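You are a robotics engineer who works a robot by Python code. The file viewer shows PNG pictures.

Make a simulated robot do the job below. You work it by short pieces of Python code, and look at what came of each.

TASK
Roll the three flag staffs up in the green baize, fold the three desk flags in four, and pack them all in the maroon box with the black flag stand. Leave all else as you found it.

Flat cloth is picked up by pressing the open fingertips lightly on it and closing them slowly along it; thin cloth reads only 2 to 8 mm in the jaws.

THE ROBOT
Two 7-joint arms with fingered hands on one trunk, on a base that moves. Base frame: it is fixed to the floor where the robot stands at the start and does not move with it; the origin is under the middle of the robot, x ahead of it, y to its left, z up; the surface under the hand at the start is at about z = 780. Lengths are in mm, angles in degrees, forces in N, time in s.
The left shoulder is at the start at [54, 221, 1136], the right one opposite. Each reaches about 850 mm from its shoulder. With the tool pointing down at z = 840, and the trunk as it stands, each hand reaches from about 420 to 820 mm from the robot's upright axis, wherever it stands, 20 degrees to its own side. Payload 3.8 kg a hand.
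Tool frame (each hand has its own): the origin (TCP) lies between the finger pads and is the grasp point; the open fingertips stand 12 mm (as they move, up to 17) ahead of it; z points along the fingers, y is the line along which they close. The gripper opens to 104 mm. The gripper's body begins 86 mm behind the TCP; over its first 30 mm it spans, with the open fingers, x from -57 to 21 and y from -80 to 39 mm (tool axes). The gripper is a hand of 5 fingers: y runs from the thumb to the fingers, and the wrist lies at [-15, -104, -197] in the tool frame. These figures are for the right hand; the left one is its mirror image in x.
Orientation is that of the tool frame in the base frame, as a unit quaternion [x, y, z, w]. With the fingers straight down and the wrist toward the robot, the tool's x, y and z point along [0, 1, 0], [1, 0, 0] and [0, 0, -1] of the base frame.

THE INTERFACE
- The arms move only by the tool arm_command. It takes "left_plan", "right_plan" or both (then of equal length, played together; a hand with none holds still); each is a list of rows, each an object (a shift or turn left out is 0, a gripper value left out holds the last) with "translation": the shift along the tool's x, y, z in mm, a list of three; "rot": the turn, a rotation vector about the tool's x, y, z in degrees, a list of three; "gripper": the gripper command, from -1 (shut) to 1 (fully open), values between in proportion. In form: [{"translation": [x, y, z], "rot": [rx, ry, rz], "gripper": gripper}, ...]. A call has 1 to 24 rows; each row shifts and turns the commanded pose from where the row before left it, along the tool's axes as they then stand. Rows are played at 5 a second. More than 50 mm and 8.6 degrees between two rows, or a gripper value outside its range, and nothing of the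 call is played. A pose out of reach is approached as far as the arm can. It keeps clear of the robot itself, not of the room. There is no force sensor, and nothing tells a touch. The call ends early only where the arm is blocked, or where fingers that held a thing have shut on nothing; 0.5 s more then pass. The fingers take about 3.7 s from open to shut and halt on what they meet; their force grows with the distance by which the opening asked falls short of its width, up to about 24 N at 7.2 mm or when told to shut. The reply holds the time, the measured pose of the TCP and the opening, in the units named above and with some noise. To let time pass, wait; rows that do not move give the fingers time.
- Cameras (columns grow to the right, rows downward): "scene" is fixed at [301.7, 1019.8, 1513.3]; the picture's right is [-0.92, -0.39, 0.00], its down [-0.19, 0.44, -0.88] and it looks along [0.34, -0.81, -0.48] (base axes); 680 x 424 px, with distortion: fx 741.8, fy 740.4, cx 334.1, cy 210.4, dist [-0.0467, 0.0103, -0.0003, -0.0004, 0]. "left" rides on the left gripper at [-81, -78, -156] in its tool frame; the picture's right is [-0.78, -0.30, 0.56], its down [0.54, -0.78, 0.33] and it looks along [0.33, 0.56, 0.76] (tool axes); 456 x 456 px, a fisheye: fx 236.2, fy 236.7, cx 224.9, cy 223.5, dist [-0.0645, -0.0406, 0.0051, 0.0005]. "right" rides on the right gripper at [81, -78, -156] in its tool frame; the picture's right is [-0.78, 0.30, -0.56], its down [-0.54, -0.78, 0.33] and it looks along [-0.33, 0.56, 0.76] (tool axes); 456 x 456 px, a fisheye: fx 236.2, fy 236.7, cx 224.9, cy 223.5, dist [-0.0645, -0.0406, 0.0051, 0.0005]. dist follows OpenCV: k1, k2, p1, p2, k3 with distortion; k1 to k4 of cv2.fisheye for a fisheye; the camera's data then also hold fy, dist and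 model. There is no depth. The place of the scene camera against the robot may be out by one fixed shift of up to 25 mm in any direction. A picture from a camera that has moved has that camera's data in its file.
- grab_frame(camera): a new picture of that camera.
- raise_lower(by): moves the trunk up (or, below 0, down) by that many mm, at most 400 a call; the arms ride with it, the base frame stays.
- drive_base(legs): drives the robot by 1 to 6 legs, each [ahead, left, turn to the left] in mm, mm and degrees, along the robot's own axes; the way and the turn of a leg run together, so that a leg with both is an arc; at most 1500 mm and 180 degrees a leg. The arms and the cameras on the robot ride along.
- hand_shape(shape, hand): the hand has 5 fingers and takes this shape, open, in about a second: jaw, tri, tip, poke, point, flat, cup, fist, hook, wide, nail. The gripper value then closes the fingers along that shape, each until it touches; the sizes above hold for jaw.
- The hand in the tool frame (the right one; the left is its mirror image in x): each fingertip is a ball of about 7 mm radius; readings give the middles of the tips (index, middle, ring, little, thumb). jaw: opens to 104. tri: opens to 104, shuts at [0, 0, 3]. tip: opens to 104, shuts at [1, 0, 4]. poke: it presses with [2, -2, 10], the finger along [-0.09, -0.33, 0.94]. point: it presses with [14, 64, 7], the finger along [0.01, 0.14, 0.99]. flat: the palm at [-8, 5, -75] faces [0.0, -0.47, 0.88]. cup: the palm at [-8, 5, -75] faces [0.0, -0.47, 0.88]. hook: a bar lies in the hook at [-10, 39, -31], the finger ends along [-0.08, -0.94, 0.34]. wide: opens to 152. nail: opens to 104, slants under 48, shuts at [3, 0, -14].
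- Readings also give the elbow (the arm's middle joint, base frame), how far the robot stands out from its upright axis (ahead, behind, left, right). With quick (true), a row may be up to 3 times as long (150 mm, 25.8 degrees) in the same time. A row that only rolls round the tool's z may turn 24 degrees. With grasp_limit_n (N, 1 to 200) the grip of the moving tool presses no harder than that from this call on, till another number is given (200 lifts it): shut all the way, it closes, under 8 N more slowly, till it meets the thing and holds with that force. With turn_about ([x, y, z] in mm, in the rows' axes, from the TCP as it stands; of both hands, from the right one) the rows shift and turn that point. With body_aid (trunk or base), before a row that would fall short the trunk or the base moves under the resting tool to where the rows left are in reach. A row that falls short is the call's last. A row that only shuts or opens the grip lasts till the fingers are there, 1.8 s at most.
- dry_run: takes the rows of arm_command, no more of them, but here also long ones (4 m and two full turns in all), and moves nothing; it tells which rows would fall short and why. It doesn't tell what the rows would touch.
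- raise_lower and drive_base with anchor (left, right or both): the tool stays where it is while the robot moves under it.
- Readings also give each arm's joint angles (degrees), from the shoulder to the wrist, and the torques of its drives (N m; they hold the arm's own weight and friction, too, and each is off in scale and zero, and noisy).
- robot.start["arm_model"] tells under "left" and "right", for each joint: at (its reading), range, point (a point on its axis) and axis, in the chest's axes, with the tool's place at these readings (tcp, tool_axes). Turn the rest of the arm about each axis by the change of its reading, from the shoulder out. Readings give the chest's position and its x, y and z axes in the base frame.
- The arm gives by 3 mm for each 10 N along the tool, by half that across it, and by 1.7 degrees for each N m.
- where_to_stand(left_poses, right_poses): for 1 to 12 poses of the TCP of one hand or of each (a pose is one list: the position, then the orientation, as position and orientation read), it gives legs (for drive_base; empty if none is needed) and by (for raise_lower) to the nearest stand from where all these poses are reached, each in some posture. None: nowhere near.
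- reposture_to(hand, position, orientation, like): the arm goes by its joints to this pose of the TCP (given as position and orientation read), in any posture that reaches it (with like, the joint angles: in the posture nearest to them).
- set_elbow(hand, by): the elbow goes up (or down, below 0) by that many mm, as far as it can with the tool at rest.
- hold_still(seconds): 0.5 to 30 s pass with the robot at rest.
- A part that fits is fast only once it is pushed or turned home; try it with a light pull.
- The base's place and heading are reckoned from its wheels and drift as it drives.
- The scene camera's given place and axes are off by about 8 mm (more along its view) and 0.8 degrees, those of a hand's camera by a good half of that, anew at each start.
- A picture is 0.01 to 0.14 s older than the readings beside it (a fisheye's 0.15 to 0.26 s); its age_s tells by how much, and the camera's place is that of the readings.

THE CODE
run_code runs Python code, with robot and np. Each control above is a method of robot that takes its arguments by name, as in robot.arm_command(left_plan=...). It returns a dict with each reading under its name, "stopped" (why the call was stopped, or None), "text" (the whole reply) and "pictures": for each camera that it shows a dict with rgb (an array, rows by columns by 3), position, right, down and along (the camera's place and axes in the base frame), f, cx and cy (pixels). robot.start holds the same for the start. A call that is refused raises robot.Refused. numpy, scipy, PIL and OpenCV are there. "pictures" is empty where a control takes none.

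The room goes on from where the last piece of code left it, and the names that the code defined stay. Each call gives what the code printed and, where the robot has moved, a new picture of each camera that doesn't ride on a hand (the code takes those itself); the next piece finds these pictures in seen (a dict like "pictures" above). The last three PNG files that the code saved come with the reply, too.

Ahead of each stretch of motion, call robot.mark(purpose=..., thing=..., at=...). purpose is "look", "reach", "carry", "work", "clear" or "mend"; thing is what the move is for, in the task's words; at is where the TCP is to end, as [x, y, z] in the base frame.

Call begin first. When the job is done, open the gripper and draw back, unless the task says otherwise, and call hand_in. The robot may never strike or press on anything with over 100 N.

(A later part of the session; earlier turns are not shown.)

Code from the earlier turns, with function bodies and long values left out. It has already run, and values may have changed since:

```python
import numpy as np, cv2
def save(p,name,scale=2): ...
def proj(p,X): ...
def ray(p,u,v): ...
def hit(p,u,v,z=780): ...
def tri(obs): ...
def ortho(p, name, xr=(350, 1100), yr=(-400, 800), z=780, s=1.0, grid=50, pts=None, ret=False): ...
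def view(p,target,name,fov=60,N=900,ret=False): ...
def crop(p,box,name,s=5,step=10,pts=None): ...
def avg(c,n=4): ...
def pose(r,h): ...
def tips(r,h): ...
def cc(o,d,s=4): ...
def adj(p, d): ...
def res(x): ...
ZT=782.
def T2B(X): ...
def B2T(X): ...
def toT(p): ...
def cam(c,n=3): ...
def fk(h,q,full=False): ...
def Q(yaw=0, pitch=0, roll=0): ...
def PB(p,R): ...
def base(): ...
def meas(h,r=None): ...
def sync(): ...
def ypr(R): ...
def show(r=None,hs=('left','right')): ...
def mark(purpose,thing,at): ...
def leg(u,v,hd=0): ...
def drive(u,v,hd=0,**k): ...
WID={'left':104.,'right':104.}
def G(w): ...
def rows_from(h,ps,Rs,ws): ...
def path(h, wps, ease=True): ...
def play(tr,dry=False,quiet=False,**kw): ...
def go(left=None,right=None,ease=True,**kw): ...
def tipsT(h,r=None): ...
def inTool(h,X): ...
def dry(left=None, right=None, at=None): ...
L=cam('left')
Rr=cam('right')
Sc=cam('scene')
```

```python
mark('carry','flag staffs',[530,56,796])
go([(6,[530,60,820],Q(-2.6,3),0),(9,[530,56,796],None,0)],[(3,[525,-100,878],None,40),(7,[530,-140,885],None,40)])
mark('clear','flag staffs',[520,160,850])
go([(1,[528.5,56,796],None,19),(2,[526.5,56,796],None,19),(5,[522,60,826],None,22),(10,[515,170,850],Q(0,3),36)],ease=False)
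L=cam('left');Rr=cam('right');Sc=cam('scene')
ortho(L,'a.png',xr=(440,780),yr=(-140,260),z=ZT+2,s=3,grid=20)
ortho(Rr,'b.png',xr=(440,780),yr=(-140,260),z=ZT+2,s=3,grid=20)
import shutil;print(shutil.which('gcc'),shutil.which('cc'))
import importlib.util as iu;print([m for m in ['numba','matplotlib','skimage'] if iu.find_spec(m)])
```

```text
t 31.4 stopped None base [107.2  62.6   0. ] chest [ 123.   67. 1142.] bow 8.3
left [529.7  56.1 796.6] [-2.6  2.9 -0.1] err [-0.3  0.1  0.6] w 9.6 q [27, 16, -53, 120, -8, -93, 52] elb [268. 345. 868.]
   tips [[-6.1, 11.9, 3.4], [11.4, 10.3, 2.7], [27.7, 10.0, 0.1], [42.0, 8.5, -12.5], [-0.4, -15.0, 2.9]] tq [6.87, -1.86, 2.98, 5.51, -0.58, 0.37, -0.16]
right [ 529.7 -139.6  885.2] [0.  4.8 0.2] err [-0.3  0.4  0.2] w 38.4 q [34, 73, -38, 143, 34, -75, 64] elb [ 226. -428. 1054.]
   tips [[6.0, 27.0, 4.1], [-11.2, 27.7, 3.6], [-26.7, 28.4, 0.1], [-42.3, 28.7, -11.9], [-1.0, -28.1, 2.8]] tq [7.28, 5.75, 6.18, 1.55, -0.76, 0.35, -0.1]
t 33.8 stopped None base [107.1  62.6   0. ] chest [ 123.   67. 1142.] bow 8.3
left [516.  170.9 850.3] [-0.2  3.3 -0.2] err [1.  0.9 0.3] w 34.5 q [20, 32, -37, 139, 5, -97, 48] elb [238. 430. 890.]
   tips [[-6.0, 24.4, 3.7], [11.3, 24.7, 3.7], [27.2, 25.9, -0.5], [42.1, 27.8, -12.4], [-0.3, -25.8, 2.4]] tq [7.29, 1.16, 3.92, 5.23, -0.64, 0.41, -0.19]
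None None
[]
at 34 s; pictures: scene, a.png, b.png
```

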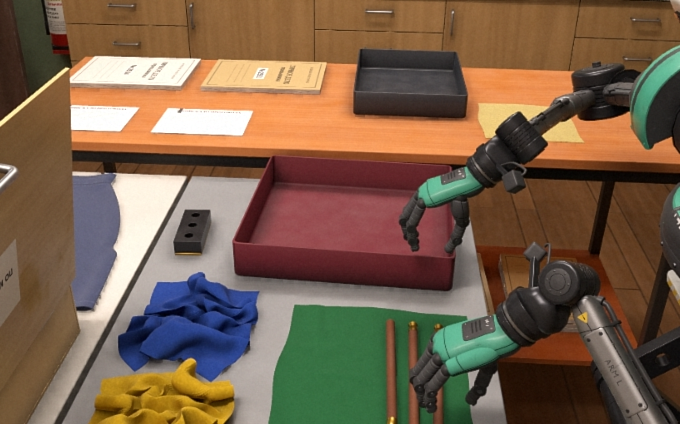

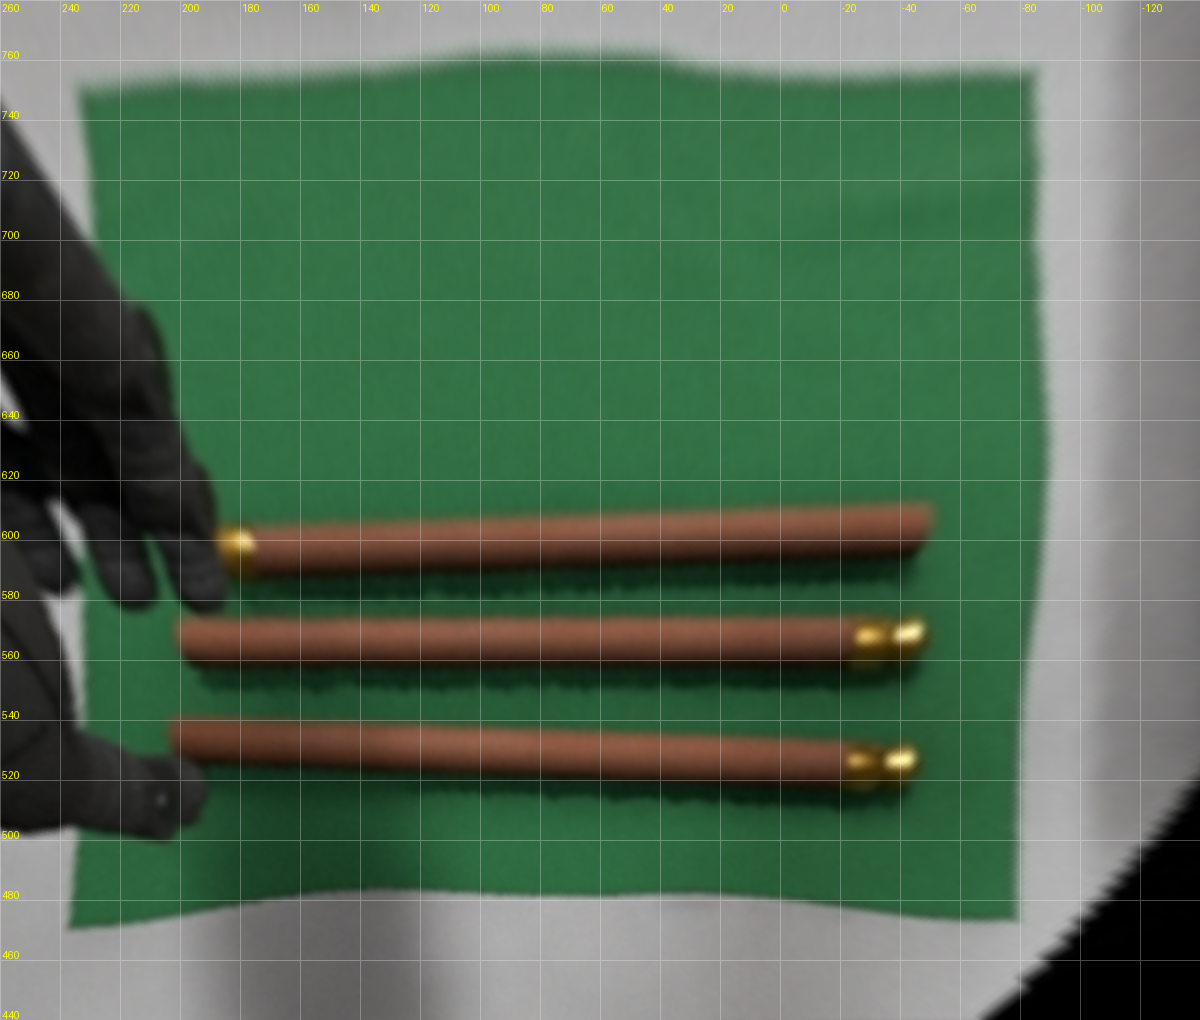

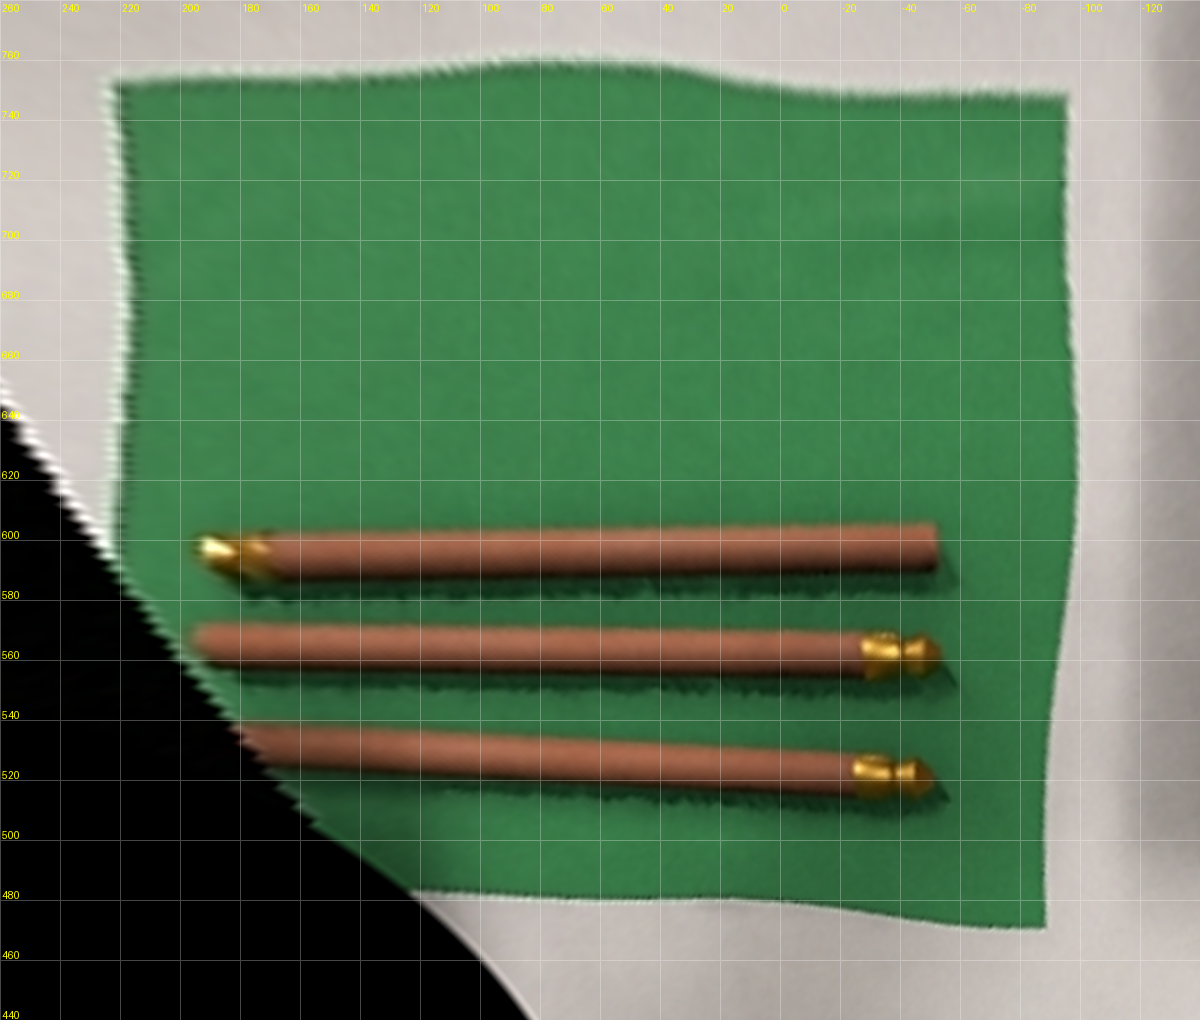

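```python
mark('reach','green baize',[492,178,796])
lw=[(4,[496,178,825],Q(0,3,-6),22),(8,[494,178,798],None,22)]
rw=[(2,[515,-90,872],None,None),(5,[488,-40,825],Q(0,3,6),20),(8,[487,-40,799],None,20)]
go(lw,rw,dry=True)
go(lw,rw)
def look(boxL=(130,150,330,350),boxR=(126,150,326,350),boxS=(330,250,530,424),s=5):
    global L,Rr,Sc
    L=cam('left');Rr=cam('right');Sc=cam('scene')
    crop(L,boxL,'a.png',s=s if boxL[2]-boxL[0]<=250 else 2,step=0,pts=proj(L,tipsT('left')))
    crop(Rr,boxR,'b.png',s=s if boxR[2]-boxR[0]<=250 else 2,step=0,pts=proj(Rr,tipsT('right')))
    crop(Sc,boxS,'c.png',s=s if boxS[2]-boxS[0]<=250 else 3,step=0,pts=proj(Sc,np.r_[tipsT('left'),tipsT('right')]))
look()
```

```text
every row is in reach
left fingertips at the last pose, as now bent (base frame): [[435.0, 333.0, 796.0], [429.0, 349.0, 794.0], [425.0, 365.0, 797.0], [421.0, 380.0, 808.0], [385.0, 322.0, 794.0]]
right fingertips at the last pose, as now bent (base frame): [[497.0, 137.0, 797.0], [502.0, 121.0, 795.0], [508.0, 106.0, 798.0], [514.0, 91.0, 808.0], [447.0, 112.0, 794.0]]
t 35.9 stopped None base [107.1  62.6   0. ] chest [ 123.   67. 1142.] bow 8.3
left [494.5 178.5 798.1] [ 0.1  3.1 -5.8] err [0.5 0.5 0.1] w 21.4 q [7, 39, -33, 139, 4, -81, 53] elb [179. 459. 898.]
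   tips [[-5.8, 18.5, 4.7], [11.7, 17.2, 3.9], [27.8, 18.7, 0.2], [42.8, 21.1, -12.9], [0.5, -18.5, 3.1]] tq [4.44, 3.55, 4.04, 6.33, -0.59, 0.55, -0.18]
right [486.8 -39.9 799.2] [0.1 3.2 6. ] err [-0.2  0.1  0.2] w 20.7 q [28, 54, -56, 140, 10, -79, 73] elb [ 241. -377.  961.]
   tips [[5.5, 15.8, 3.7], [-11.3, 16.9, 3.4], [-27.0, 17.9, -0.5], [-42.2, 18.7, -12.0], [-0.9, -18.1, 2.7]] tq [6.27, 3.66, 4.67, 4.04, -0.62, 0.3, -0.09]
at 36 s; pictures: scene, a.png, b.png, c.png
```

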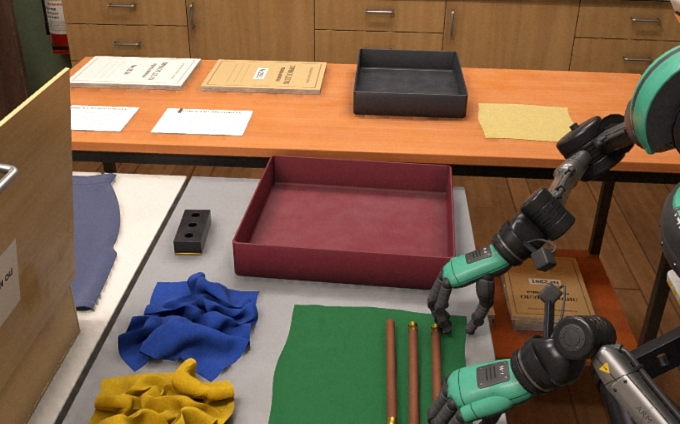

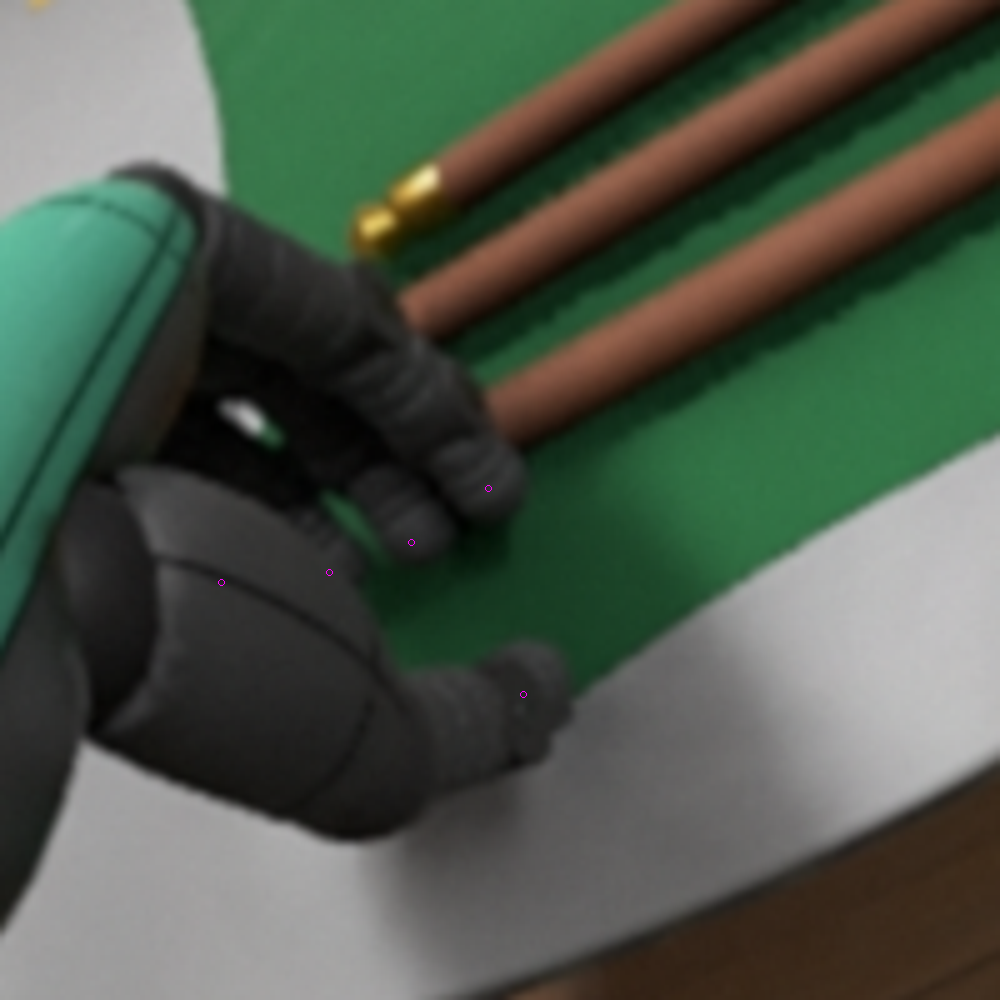

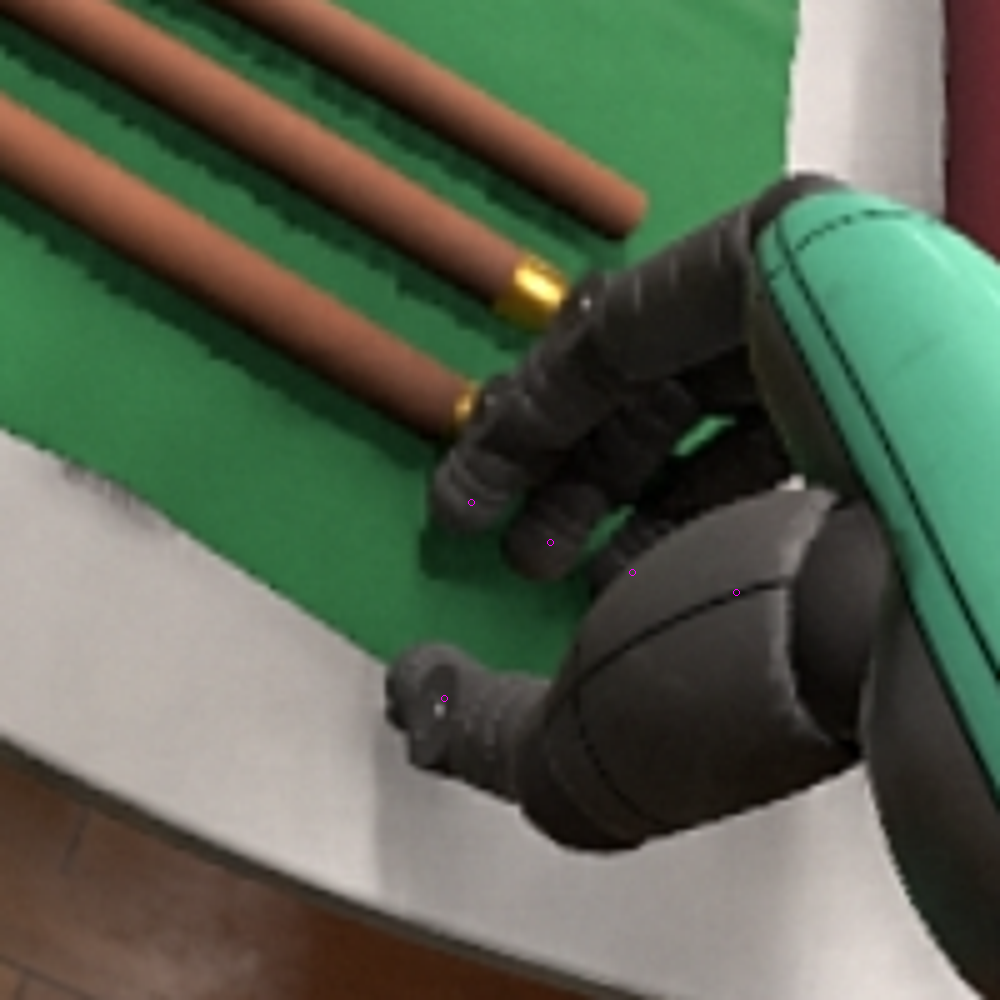

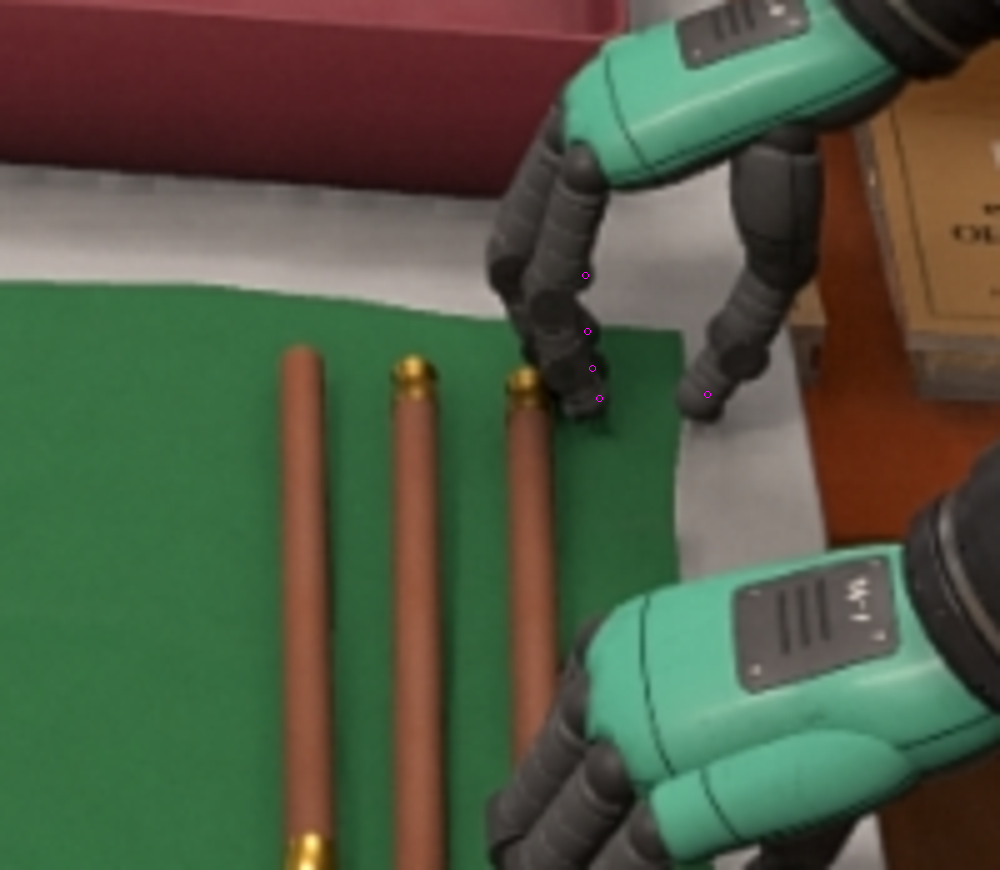

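```python
go([(1,[498,178,797.5],None,22),(3,[499,178,793.5],None,22)],[(1,[493,-40,798.5],None,20),(3,[495,-40,794.5],None,20)],ease=False)
look()
```

```text
t 37.0 stopped None base [107.1  62.6   0. ] chest [ 122.   67. 1142.] bow 8.2
left [499.7 179.4 795.5] [ 0.2  3.5 -5.8] err [0.7 1.4 2. ] w 20.5 q [7, 39, -33, 138, 4, -80, 52] elb [181. 457. 897.]
   tips [[-5.8, 18.5, 4.7], [11.1, 16.8, 3.6], [27.8, 18.7, 0.2], [42.8, 21.1, -12.9], [0.5, -18.5, 3.1]] tq [3.09, 3.75, 2.95, 5.18, -0.17, 0.39, -0.18]
right [495.  -39.1 798.6] [0.2 3.7 6. ] err [-0.   0.9  4.1] w 20.2 q [29, 53, -55, 139, 10, -78, 72] elb [ 243. -374.  960.]
   tips [[5.5, 15.8, 3.7], [-11.1, 16.8, 4.4], [-27.0, 17.9, -0.5], [-42.2, 18.7, -12.0], [-0.9, -18.1, 2.7]] tq [3.96, 4.49, 2.7, 1.99, 0.05, -0.04, -0.07]
at 38 s; pictures: scene, a.png, b.png, c.png
```

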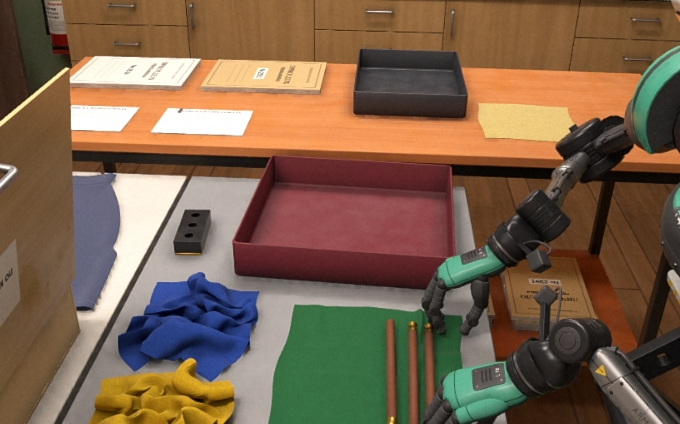

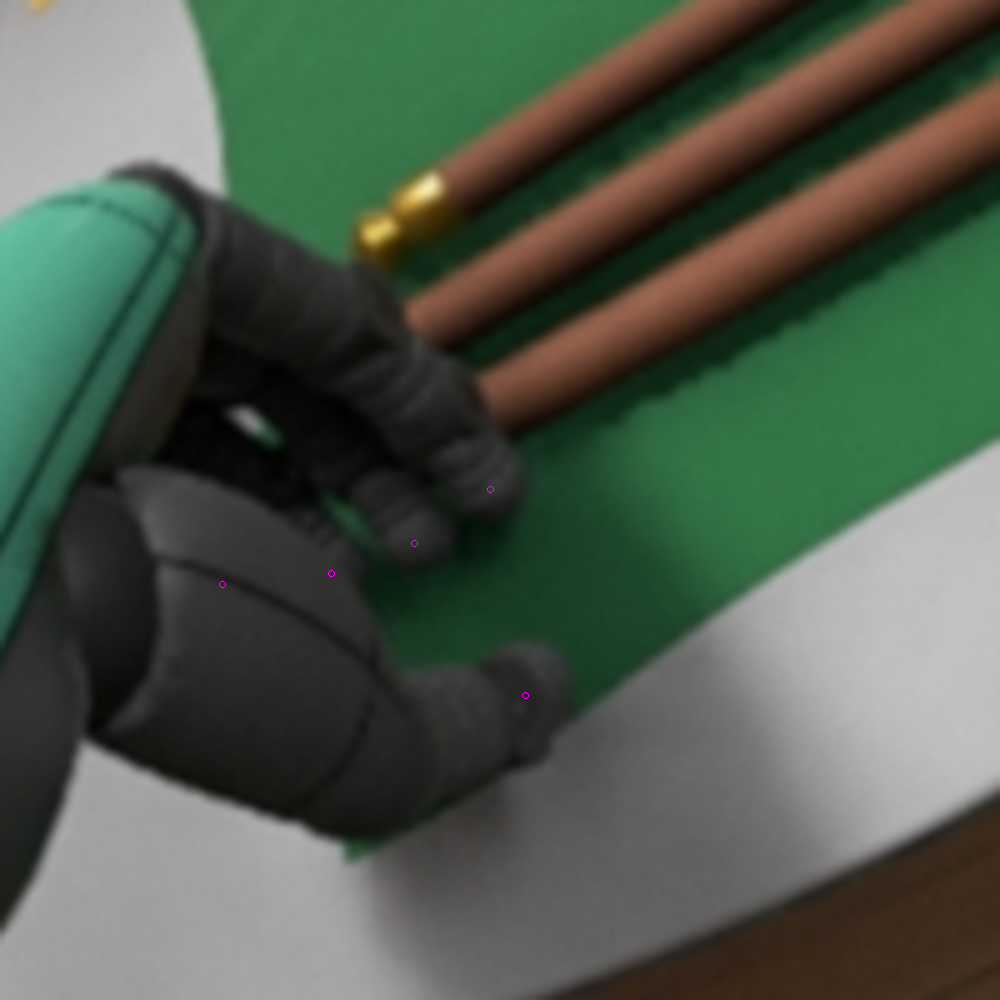

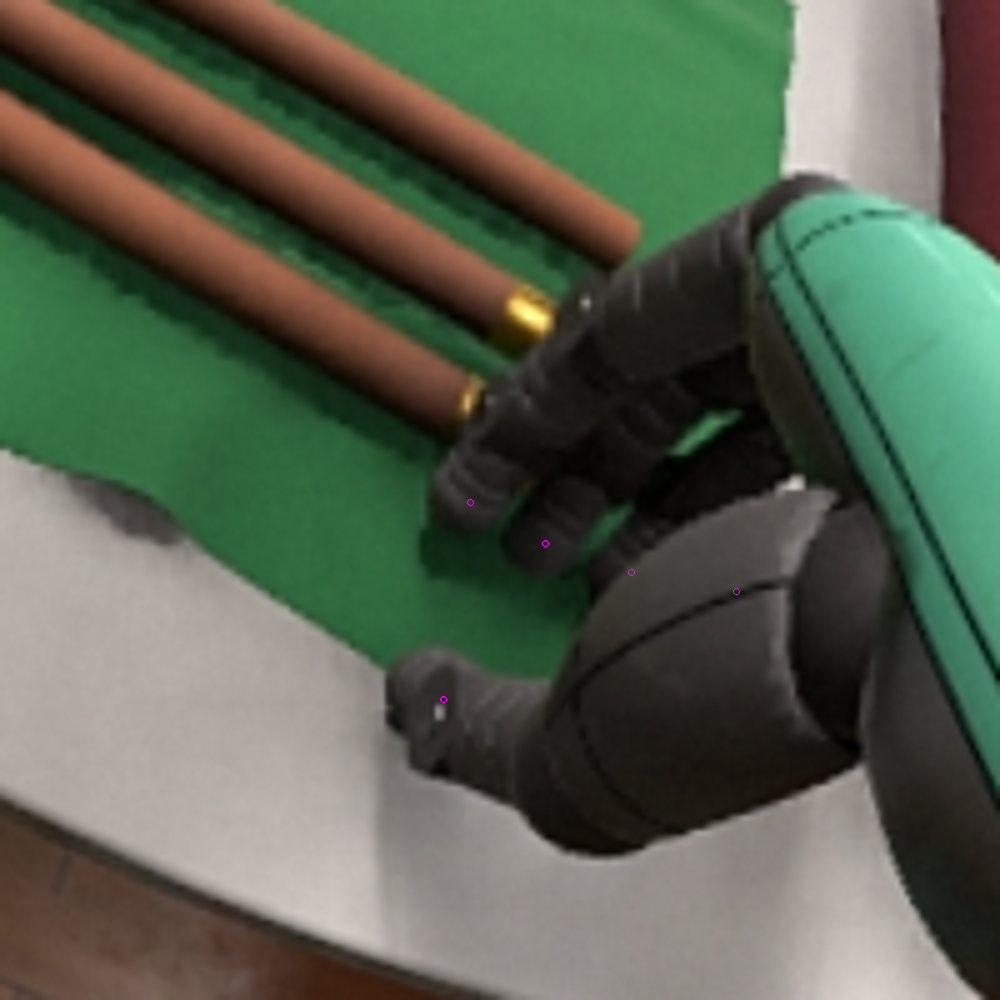

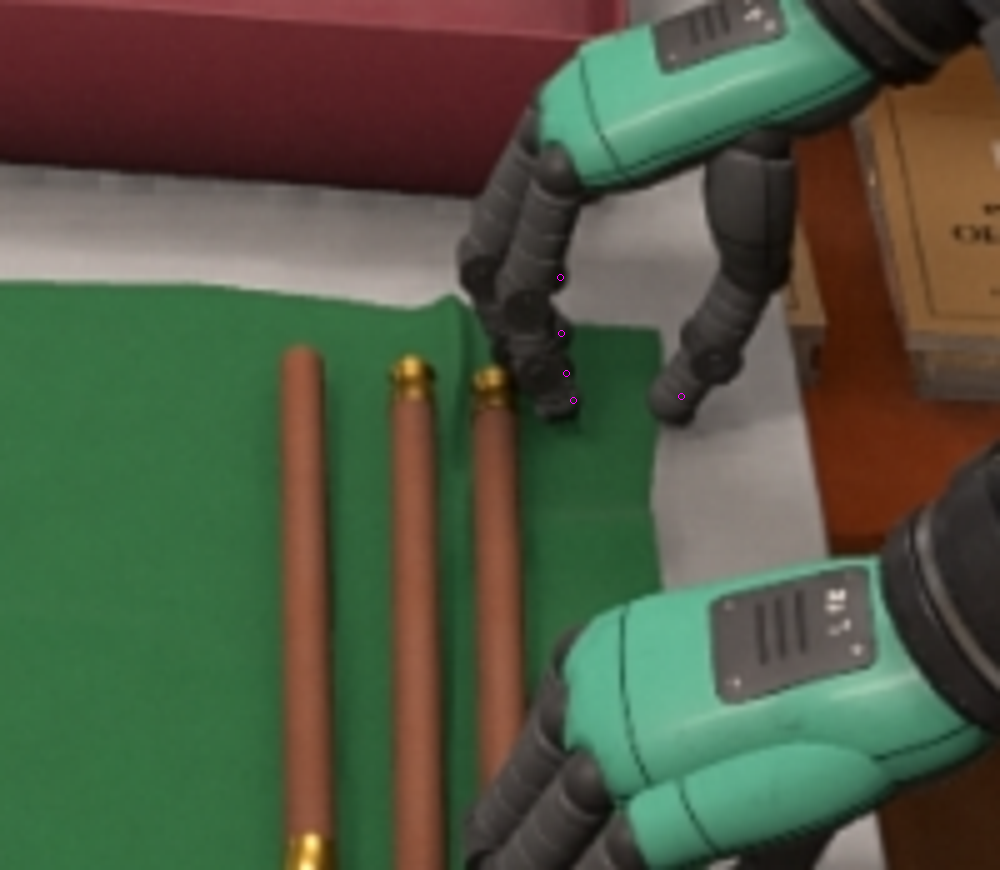

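```python
mark('work','green baize',[500,178,830])
go([(4,[504,178,794],None,0),(7,None,None,0)],[(1,[495,-40,796.5],None,15),(4,[495,-40,796.5],None,0),(7,None,None,0)],ease=False,grasp_limit_n=12)
look()
```

```text
t 39.7 stopped None base [107.1  62.6   0. ] chest [ 122.   67. 1142.] bow 8.3
left [504.4 179.2 796. ] [ 0.2  3.1 -6.2] err [0.4 1.2 2. ] w 9.0 q [8, 38, -33, 137, 5, -80, 52] elb [183. 456. 897.]
   tips [[-5.6, 9.3, 2.5], [11.5, 8.5, 2.5], [27.6, 7.2, 0.2], [42.8, 9.1, -13.0], [0.1, -5.7, 1.7]] tq [3.66, 3.58, 3.47, 5.3, -0.14, 0.47, -0.21]
right [495.4 -38.8 798.6] [0.2 3.5 6. ] err [0.4 1.2 2.1] w 8.5 q [29, 53, -55, 139, 10, -79, 72] elb [ 244. -373.  959.]
   tips [[5.9, 9.6, 2.8], [-10.8, 9.4, 1.6], [-26.9, 7.4, 0.1], [-42.9, 8.8, -12.0], [0.4, -3.2, 1.6]] tq [5.12, 4.62, 3.66, 2.82, 0.04, 0.13, -0.14]
at 41 s; pictures: scene, a.png, b.png, c.png
```

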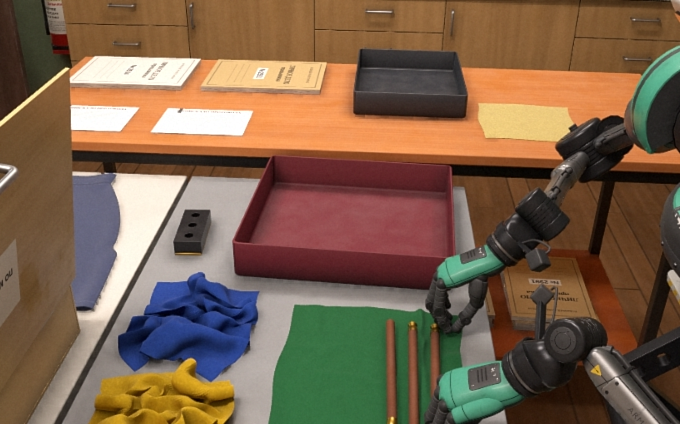

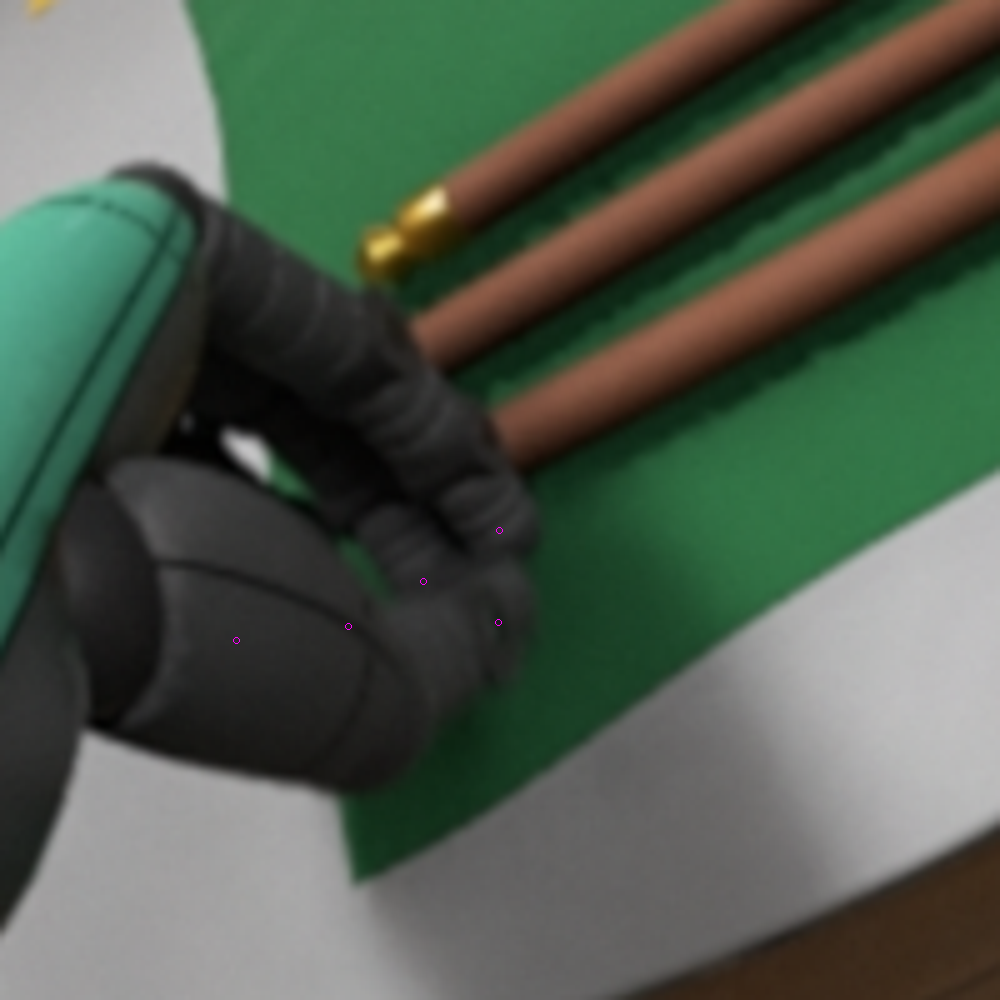

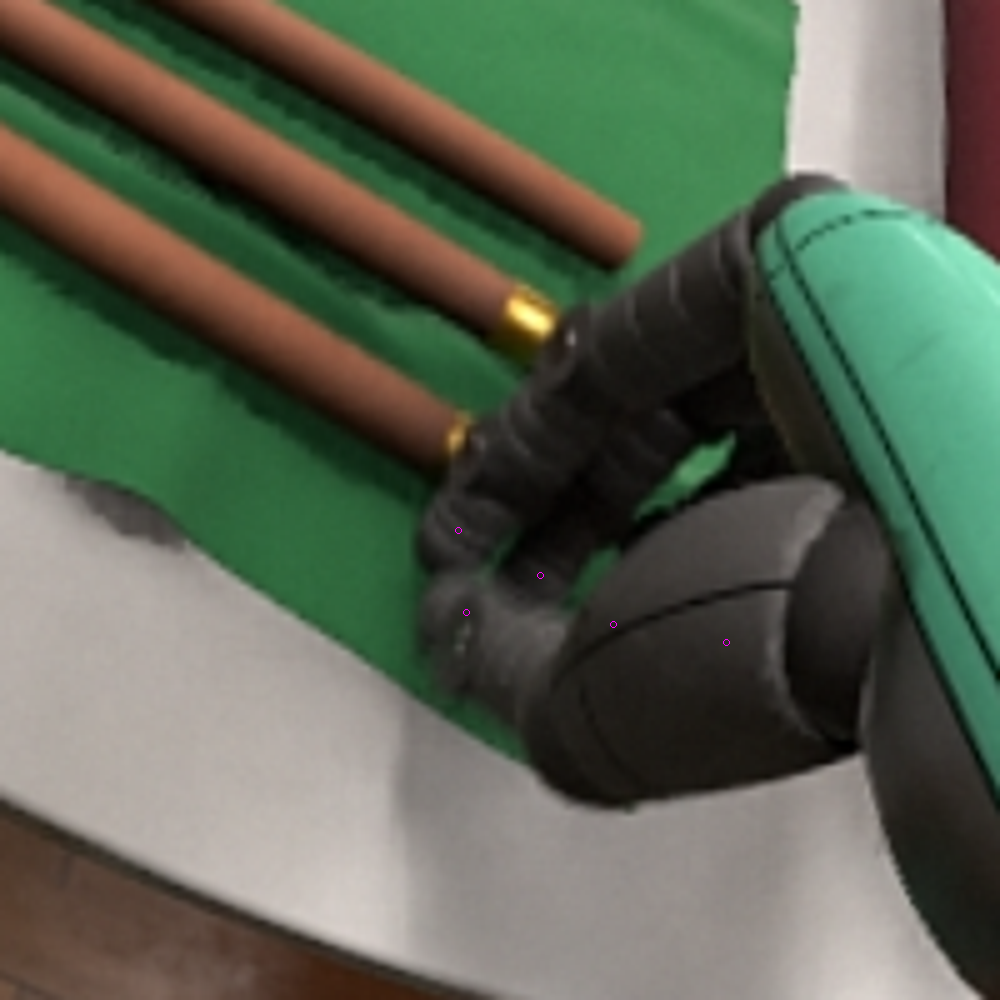

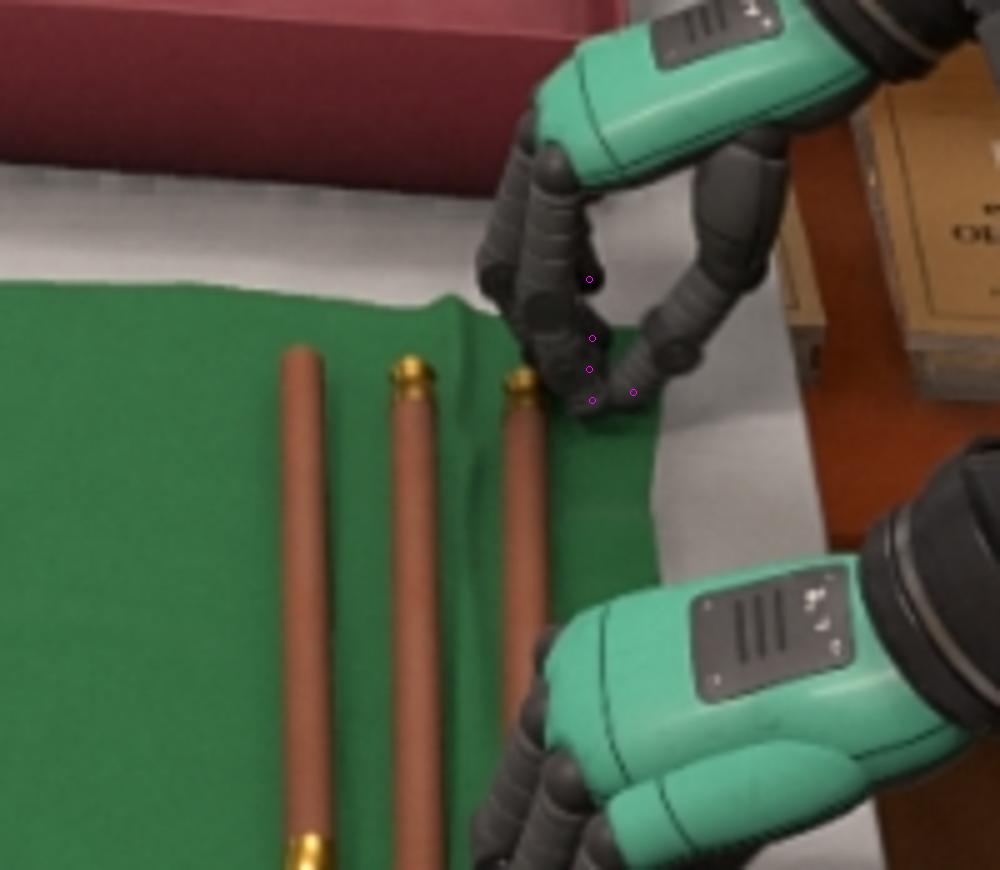

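```python
print(hit(L,130+356/5-.5,150+885/5-.5,ZT+1),hit(Sc,330+660/5-.5,250+328/5-.5,ZT+1))
print('staff ends',hit(Sc,330+520/5-.5,250+375/5-.5,ZT+9),hit(Rr,126+635/5-.5,150+248/5-.5,ZT+9),hit(Sc,330+301/5-.5,250+358/5-.5,ZT+9),hit(L,130+362/5-.5,150+268/5-.5,ZT+9))
ortho(L,'a.png',xr=(440,780),yr=(-140,260),z=ZT+1,s=3,grid=20)
ortho(Rr,'b.png',xr=(440,780),yr=(-140,260),z=ZT+1,s=3,grid=20)
ortho(Sc,'c.png',xr=(440,780),yr=(-140,260),z=ZT+1,s=3,grid=20)
```

```text
[469.29114438 224.61651986 783.        ] [478.84954704 -90.41276074 783.        ]
staff ends [526.25772538 -51.77158766 791.        ] [590.98336226 -52.95307592 791.        ] [595.09139969 -55.10786302 791.        ] [587.27560305 184.93421656 791.        ]
at 41 s; pictures: a.png, b.png, c.png
```

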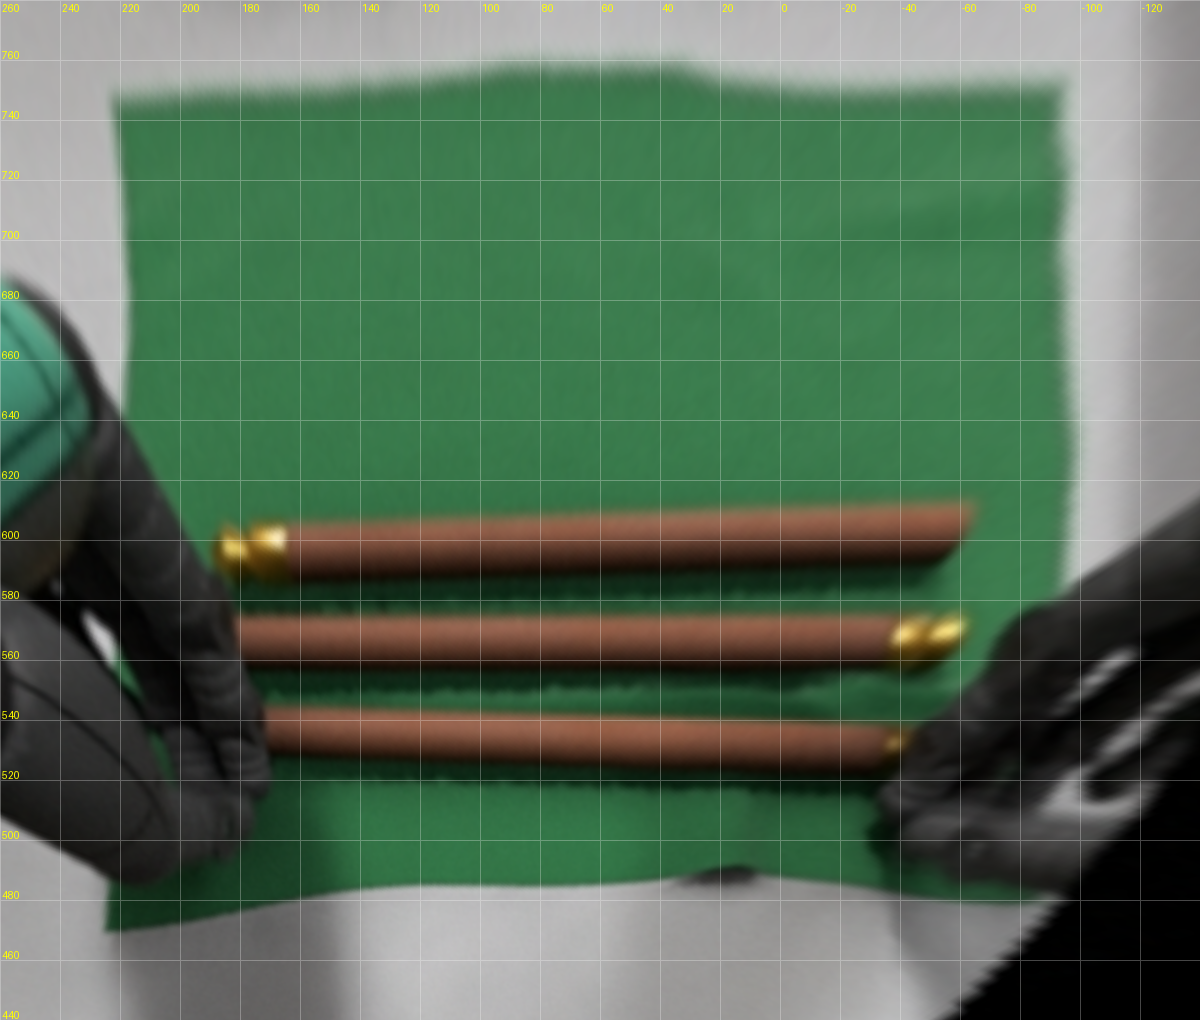

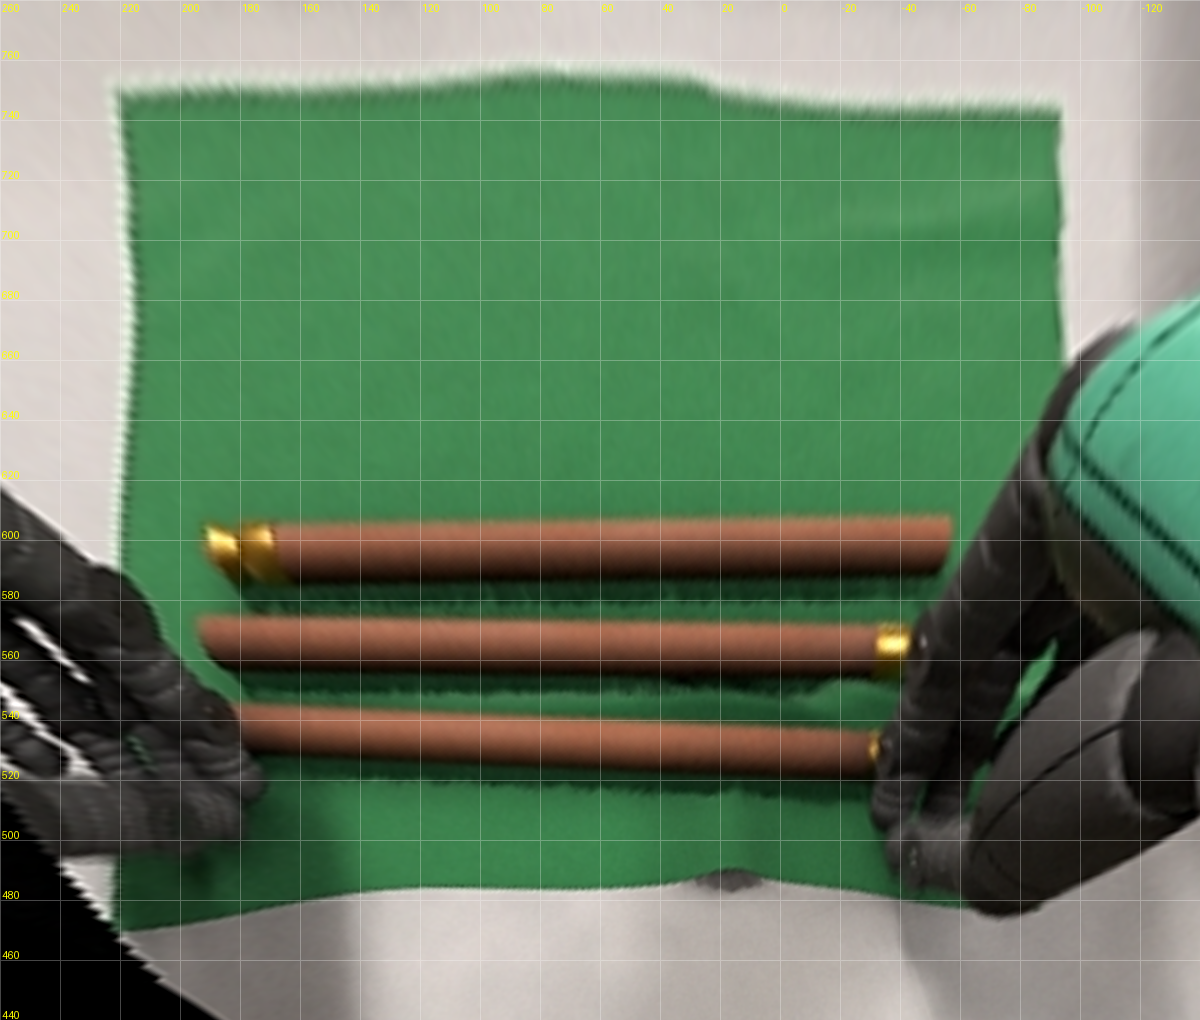

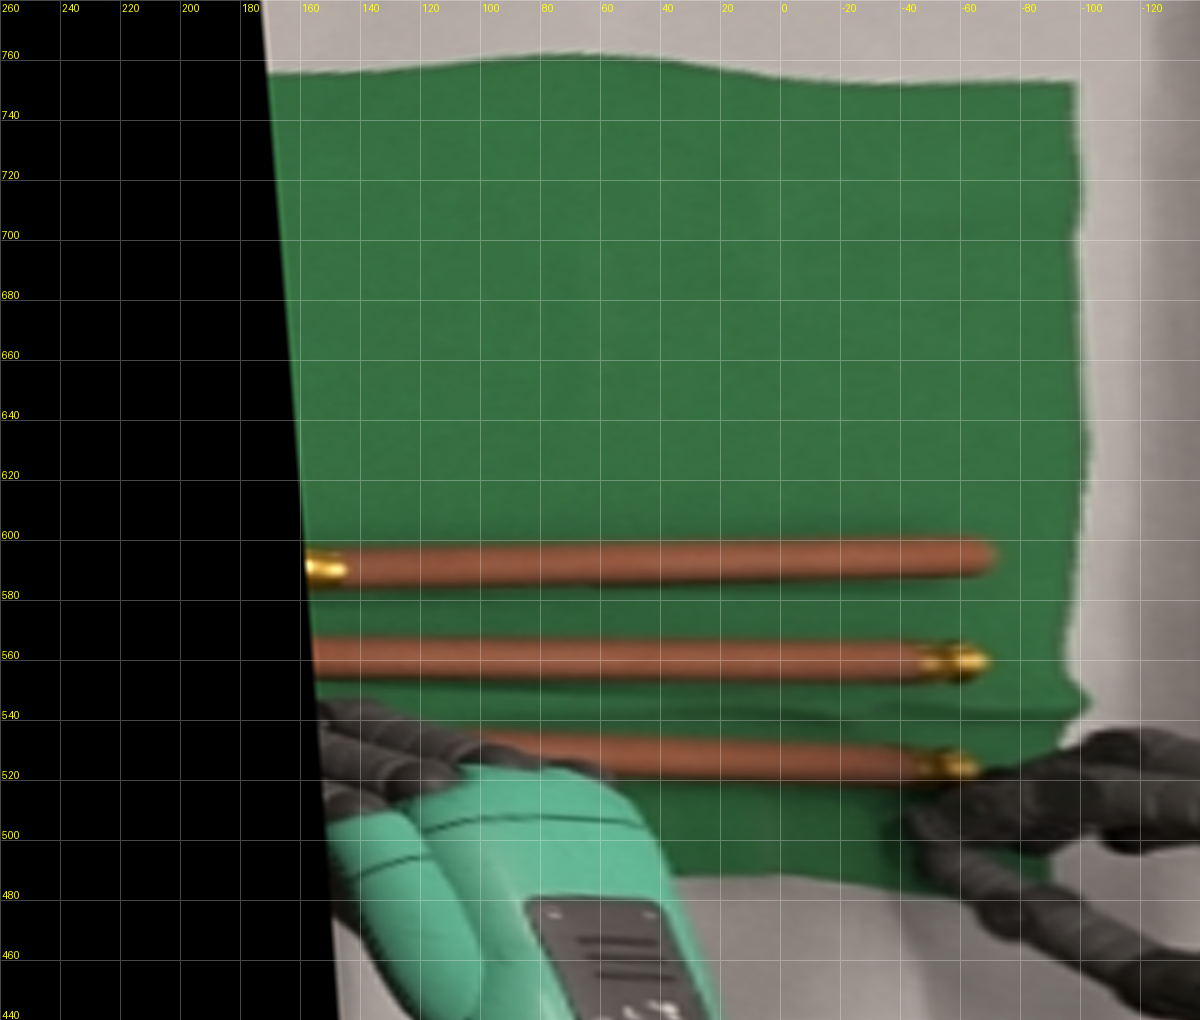

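```python
mark('mend','green baize',[497,205,793])
go([(2,[501,184,806],None,14),(5,[497,205,804],None,27),(8,[497,205,793],None,27)],[(2,[493,-46,809],None,14),(5,[502,-71,806],None,27),(8,[502,-71,794],None,27)])
look()
```

```text
t 42.8 stopped None base [107.1  62.6   0. ] chest [ 122.   67. 1142.] bow 8.3
left [497.7 205.6 793.5] [ 0.1  3.  -6.2] err [0.7 0.6 0.5] w 25.7 q [3, 44, -27, 139, 8, -76, 52] elb [166. 479. 913.]
   tips [[-6.1, 20.2, 4.4], [11.0, 20.3, 4.3], [27.8, 20.7, 0.3], [42.7, 22.6, -11.7], [0.6, -21.2, 2.8]] tq [3.86, 3.75, 3.94, 5.94, -0.52, 0.47, -0.19]
right [501.9 -70.3 796.1] [0.1 3.1 6.1] err [-0.1  0.7  2.1] w 25.1 q [27, 60, -51, 139, 14, -73, 72] elb [ 230. -396.  984.]
   tips [[6.5, 20.5, 4.9], [-10.7, 20.3, 3.9], [-27.7, 20.9, -0.1], [-43.3, 22.7, -11.6], [0.3, -20.9, 3.2]] tq [5.31, 4.62, 3.72, 2.19, -0.19, 0.1, -0.18]
at 43 s; pictures: scene, a.png, b.png, c.png
```

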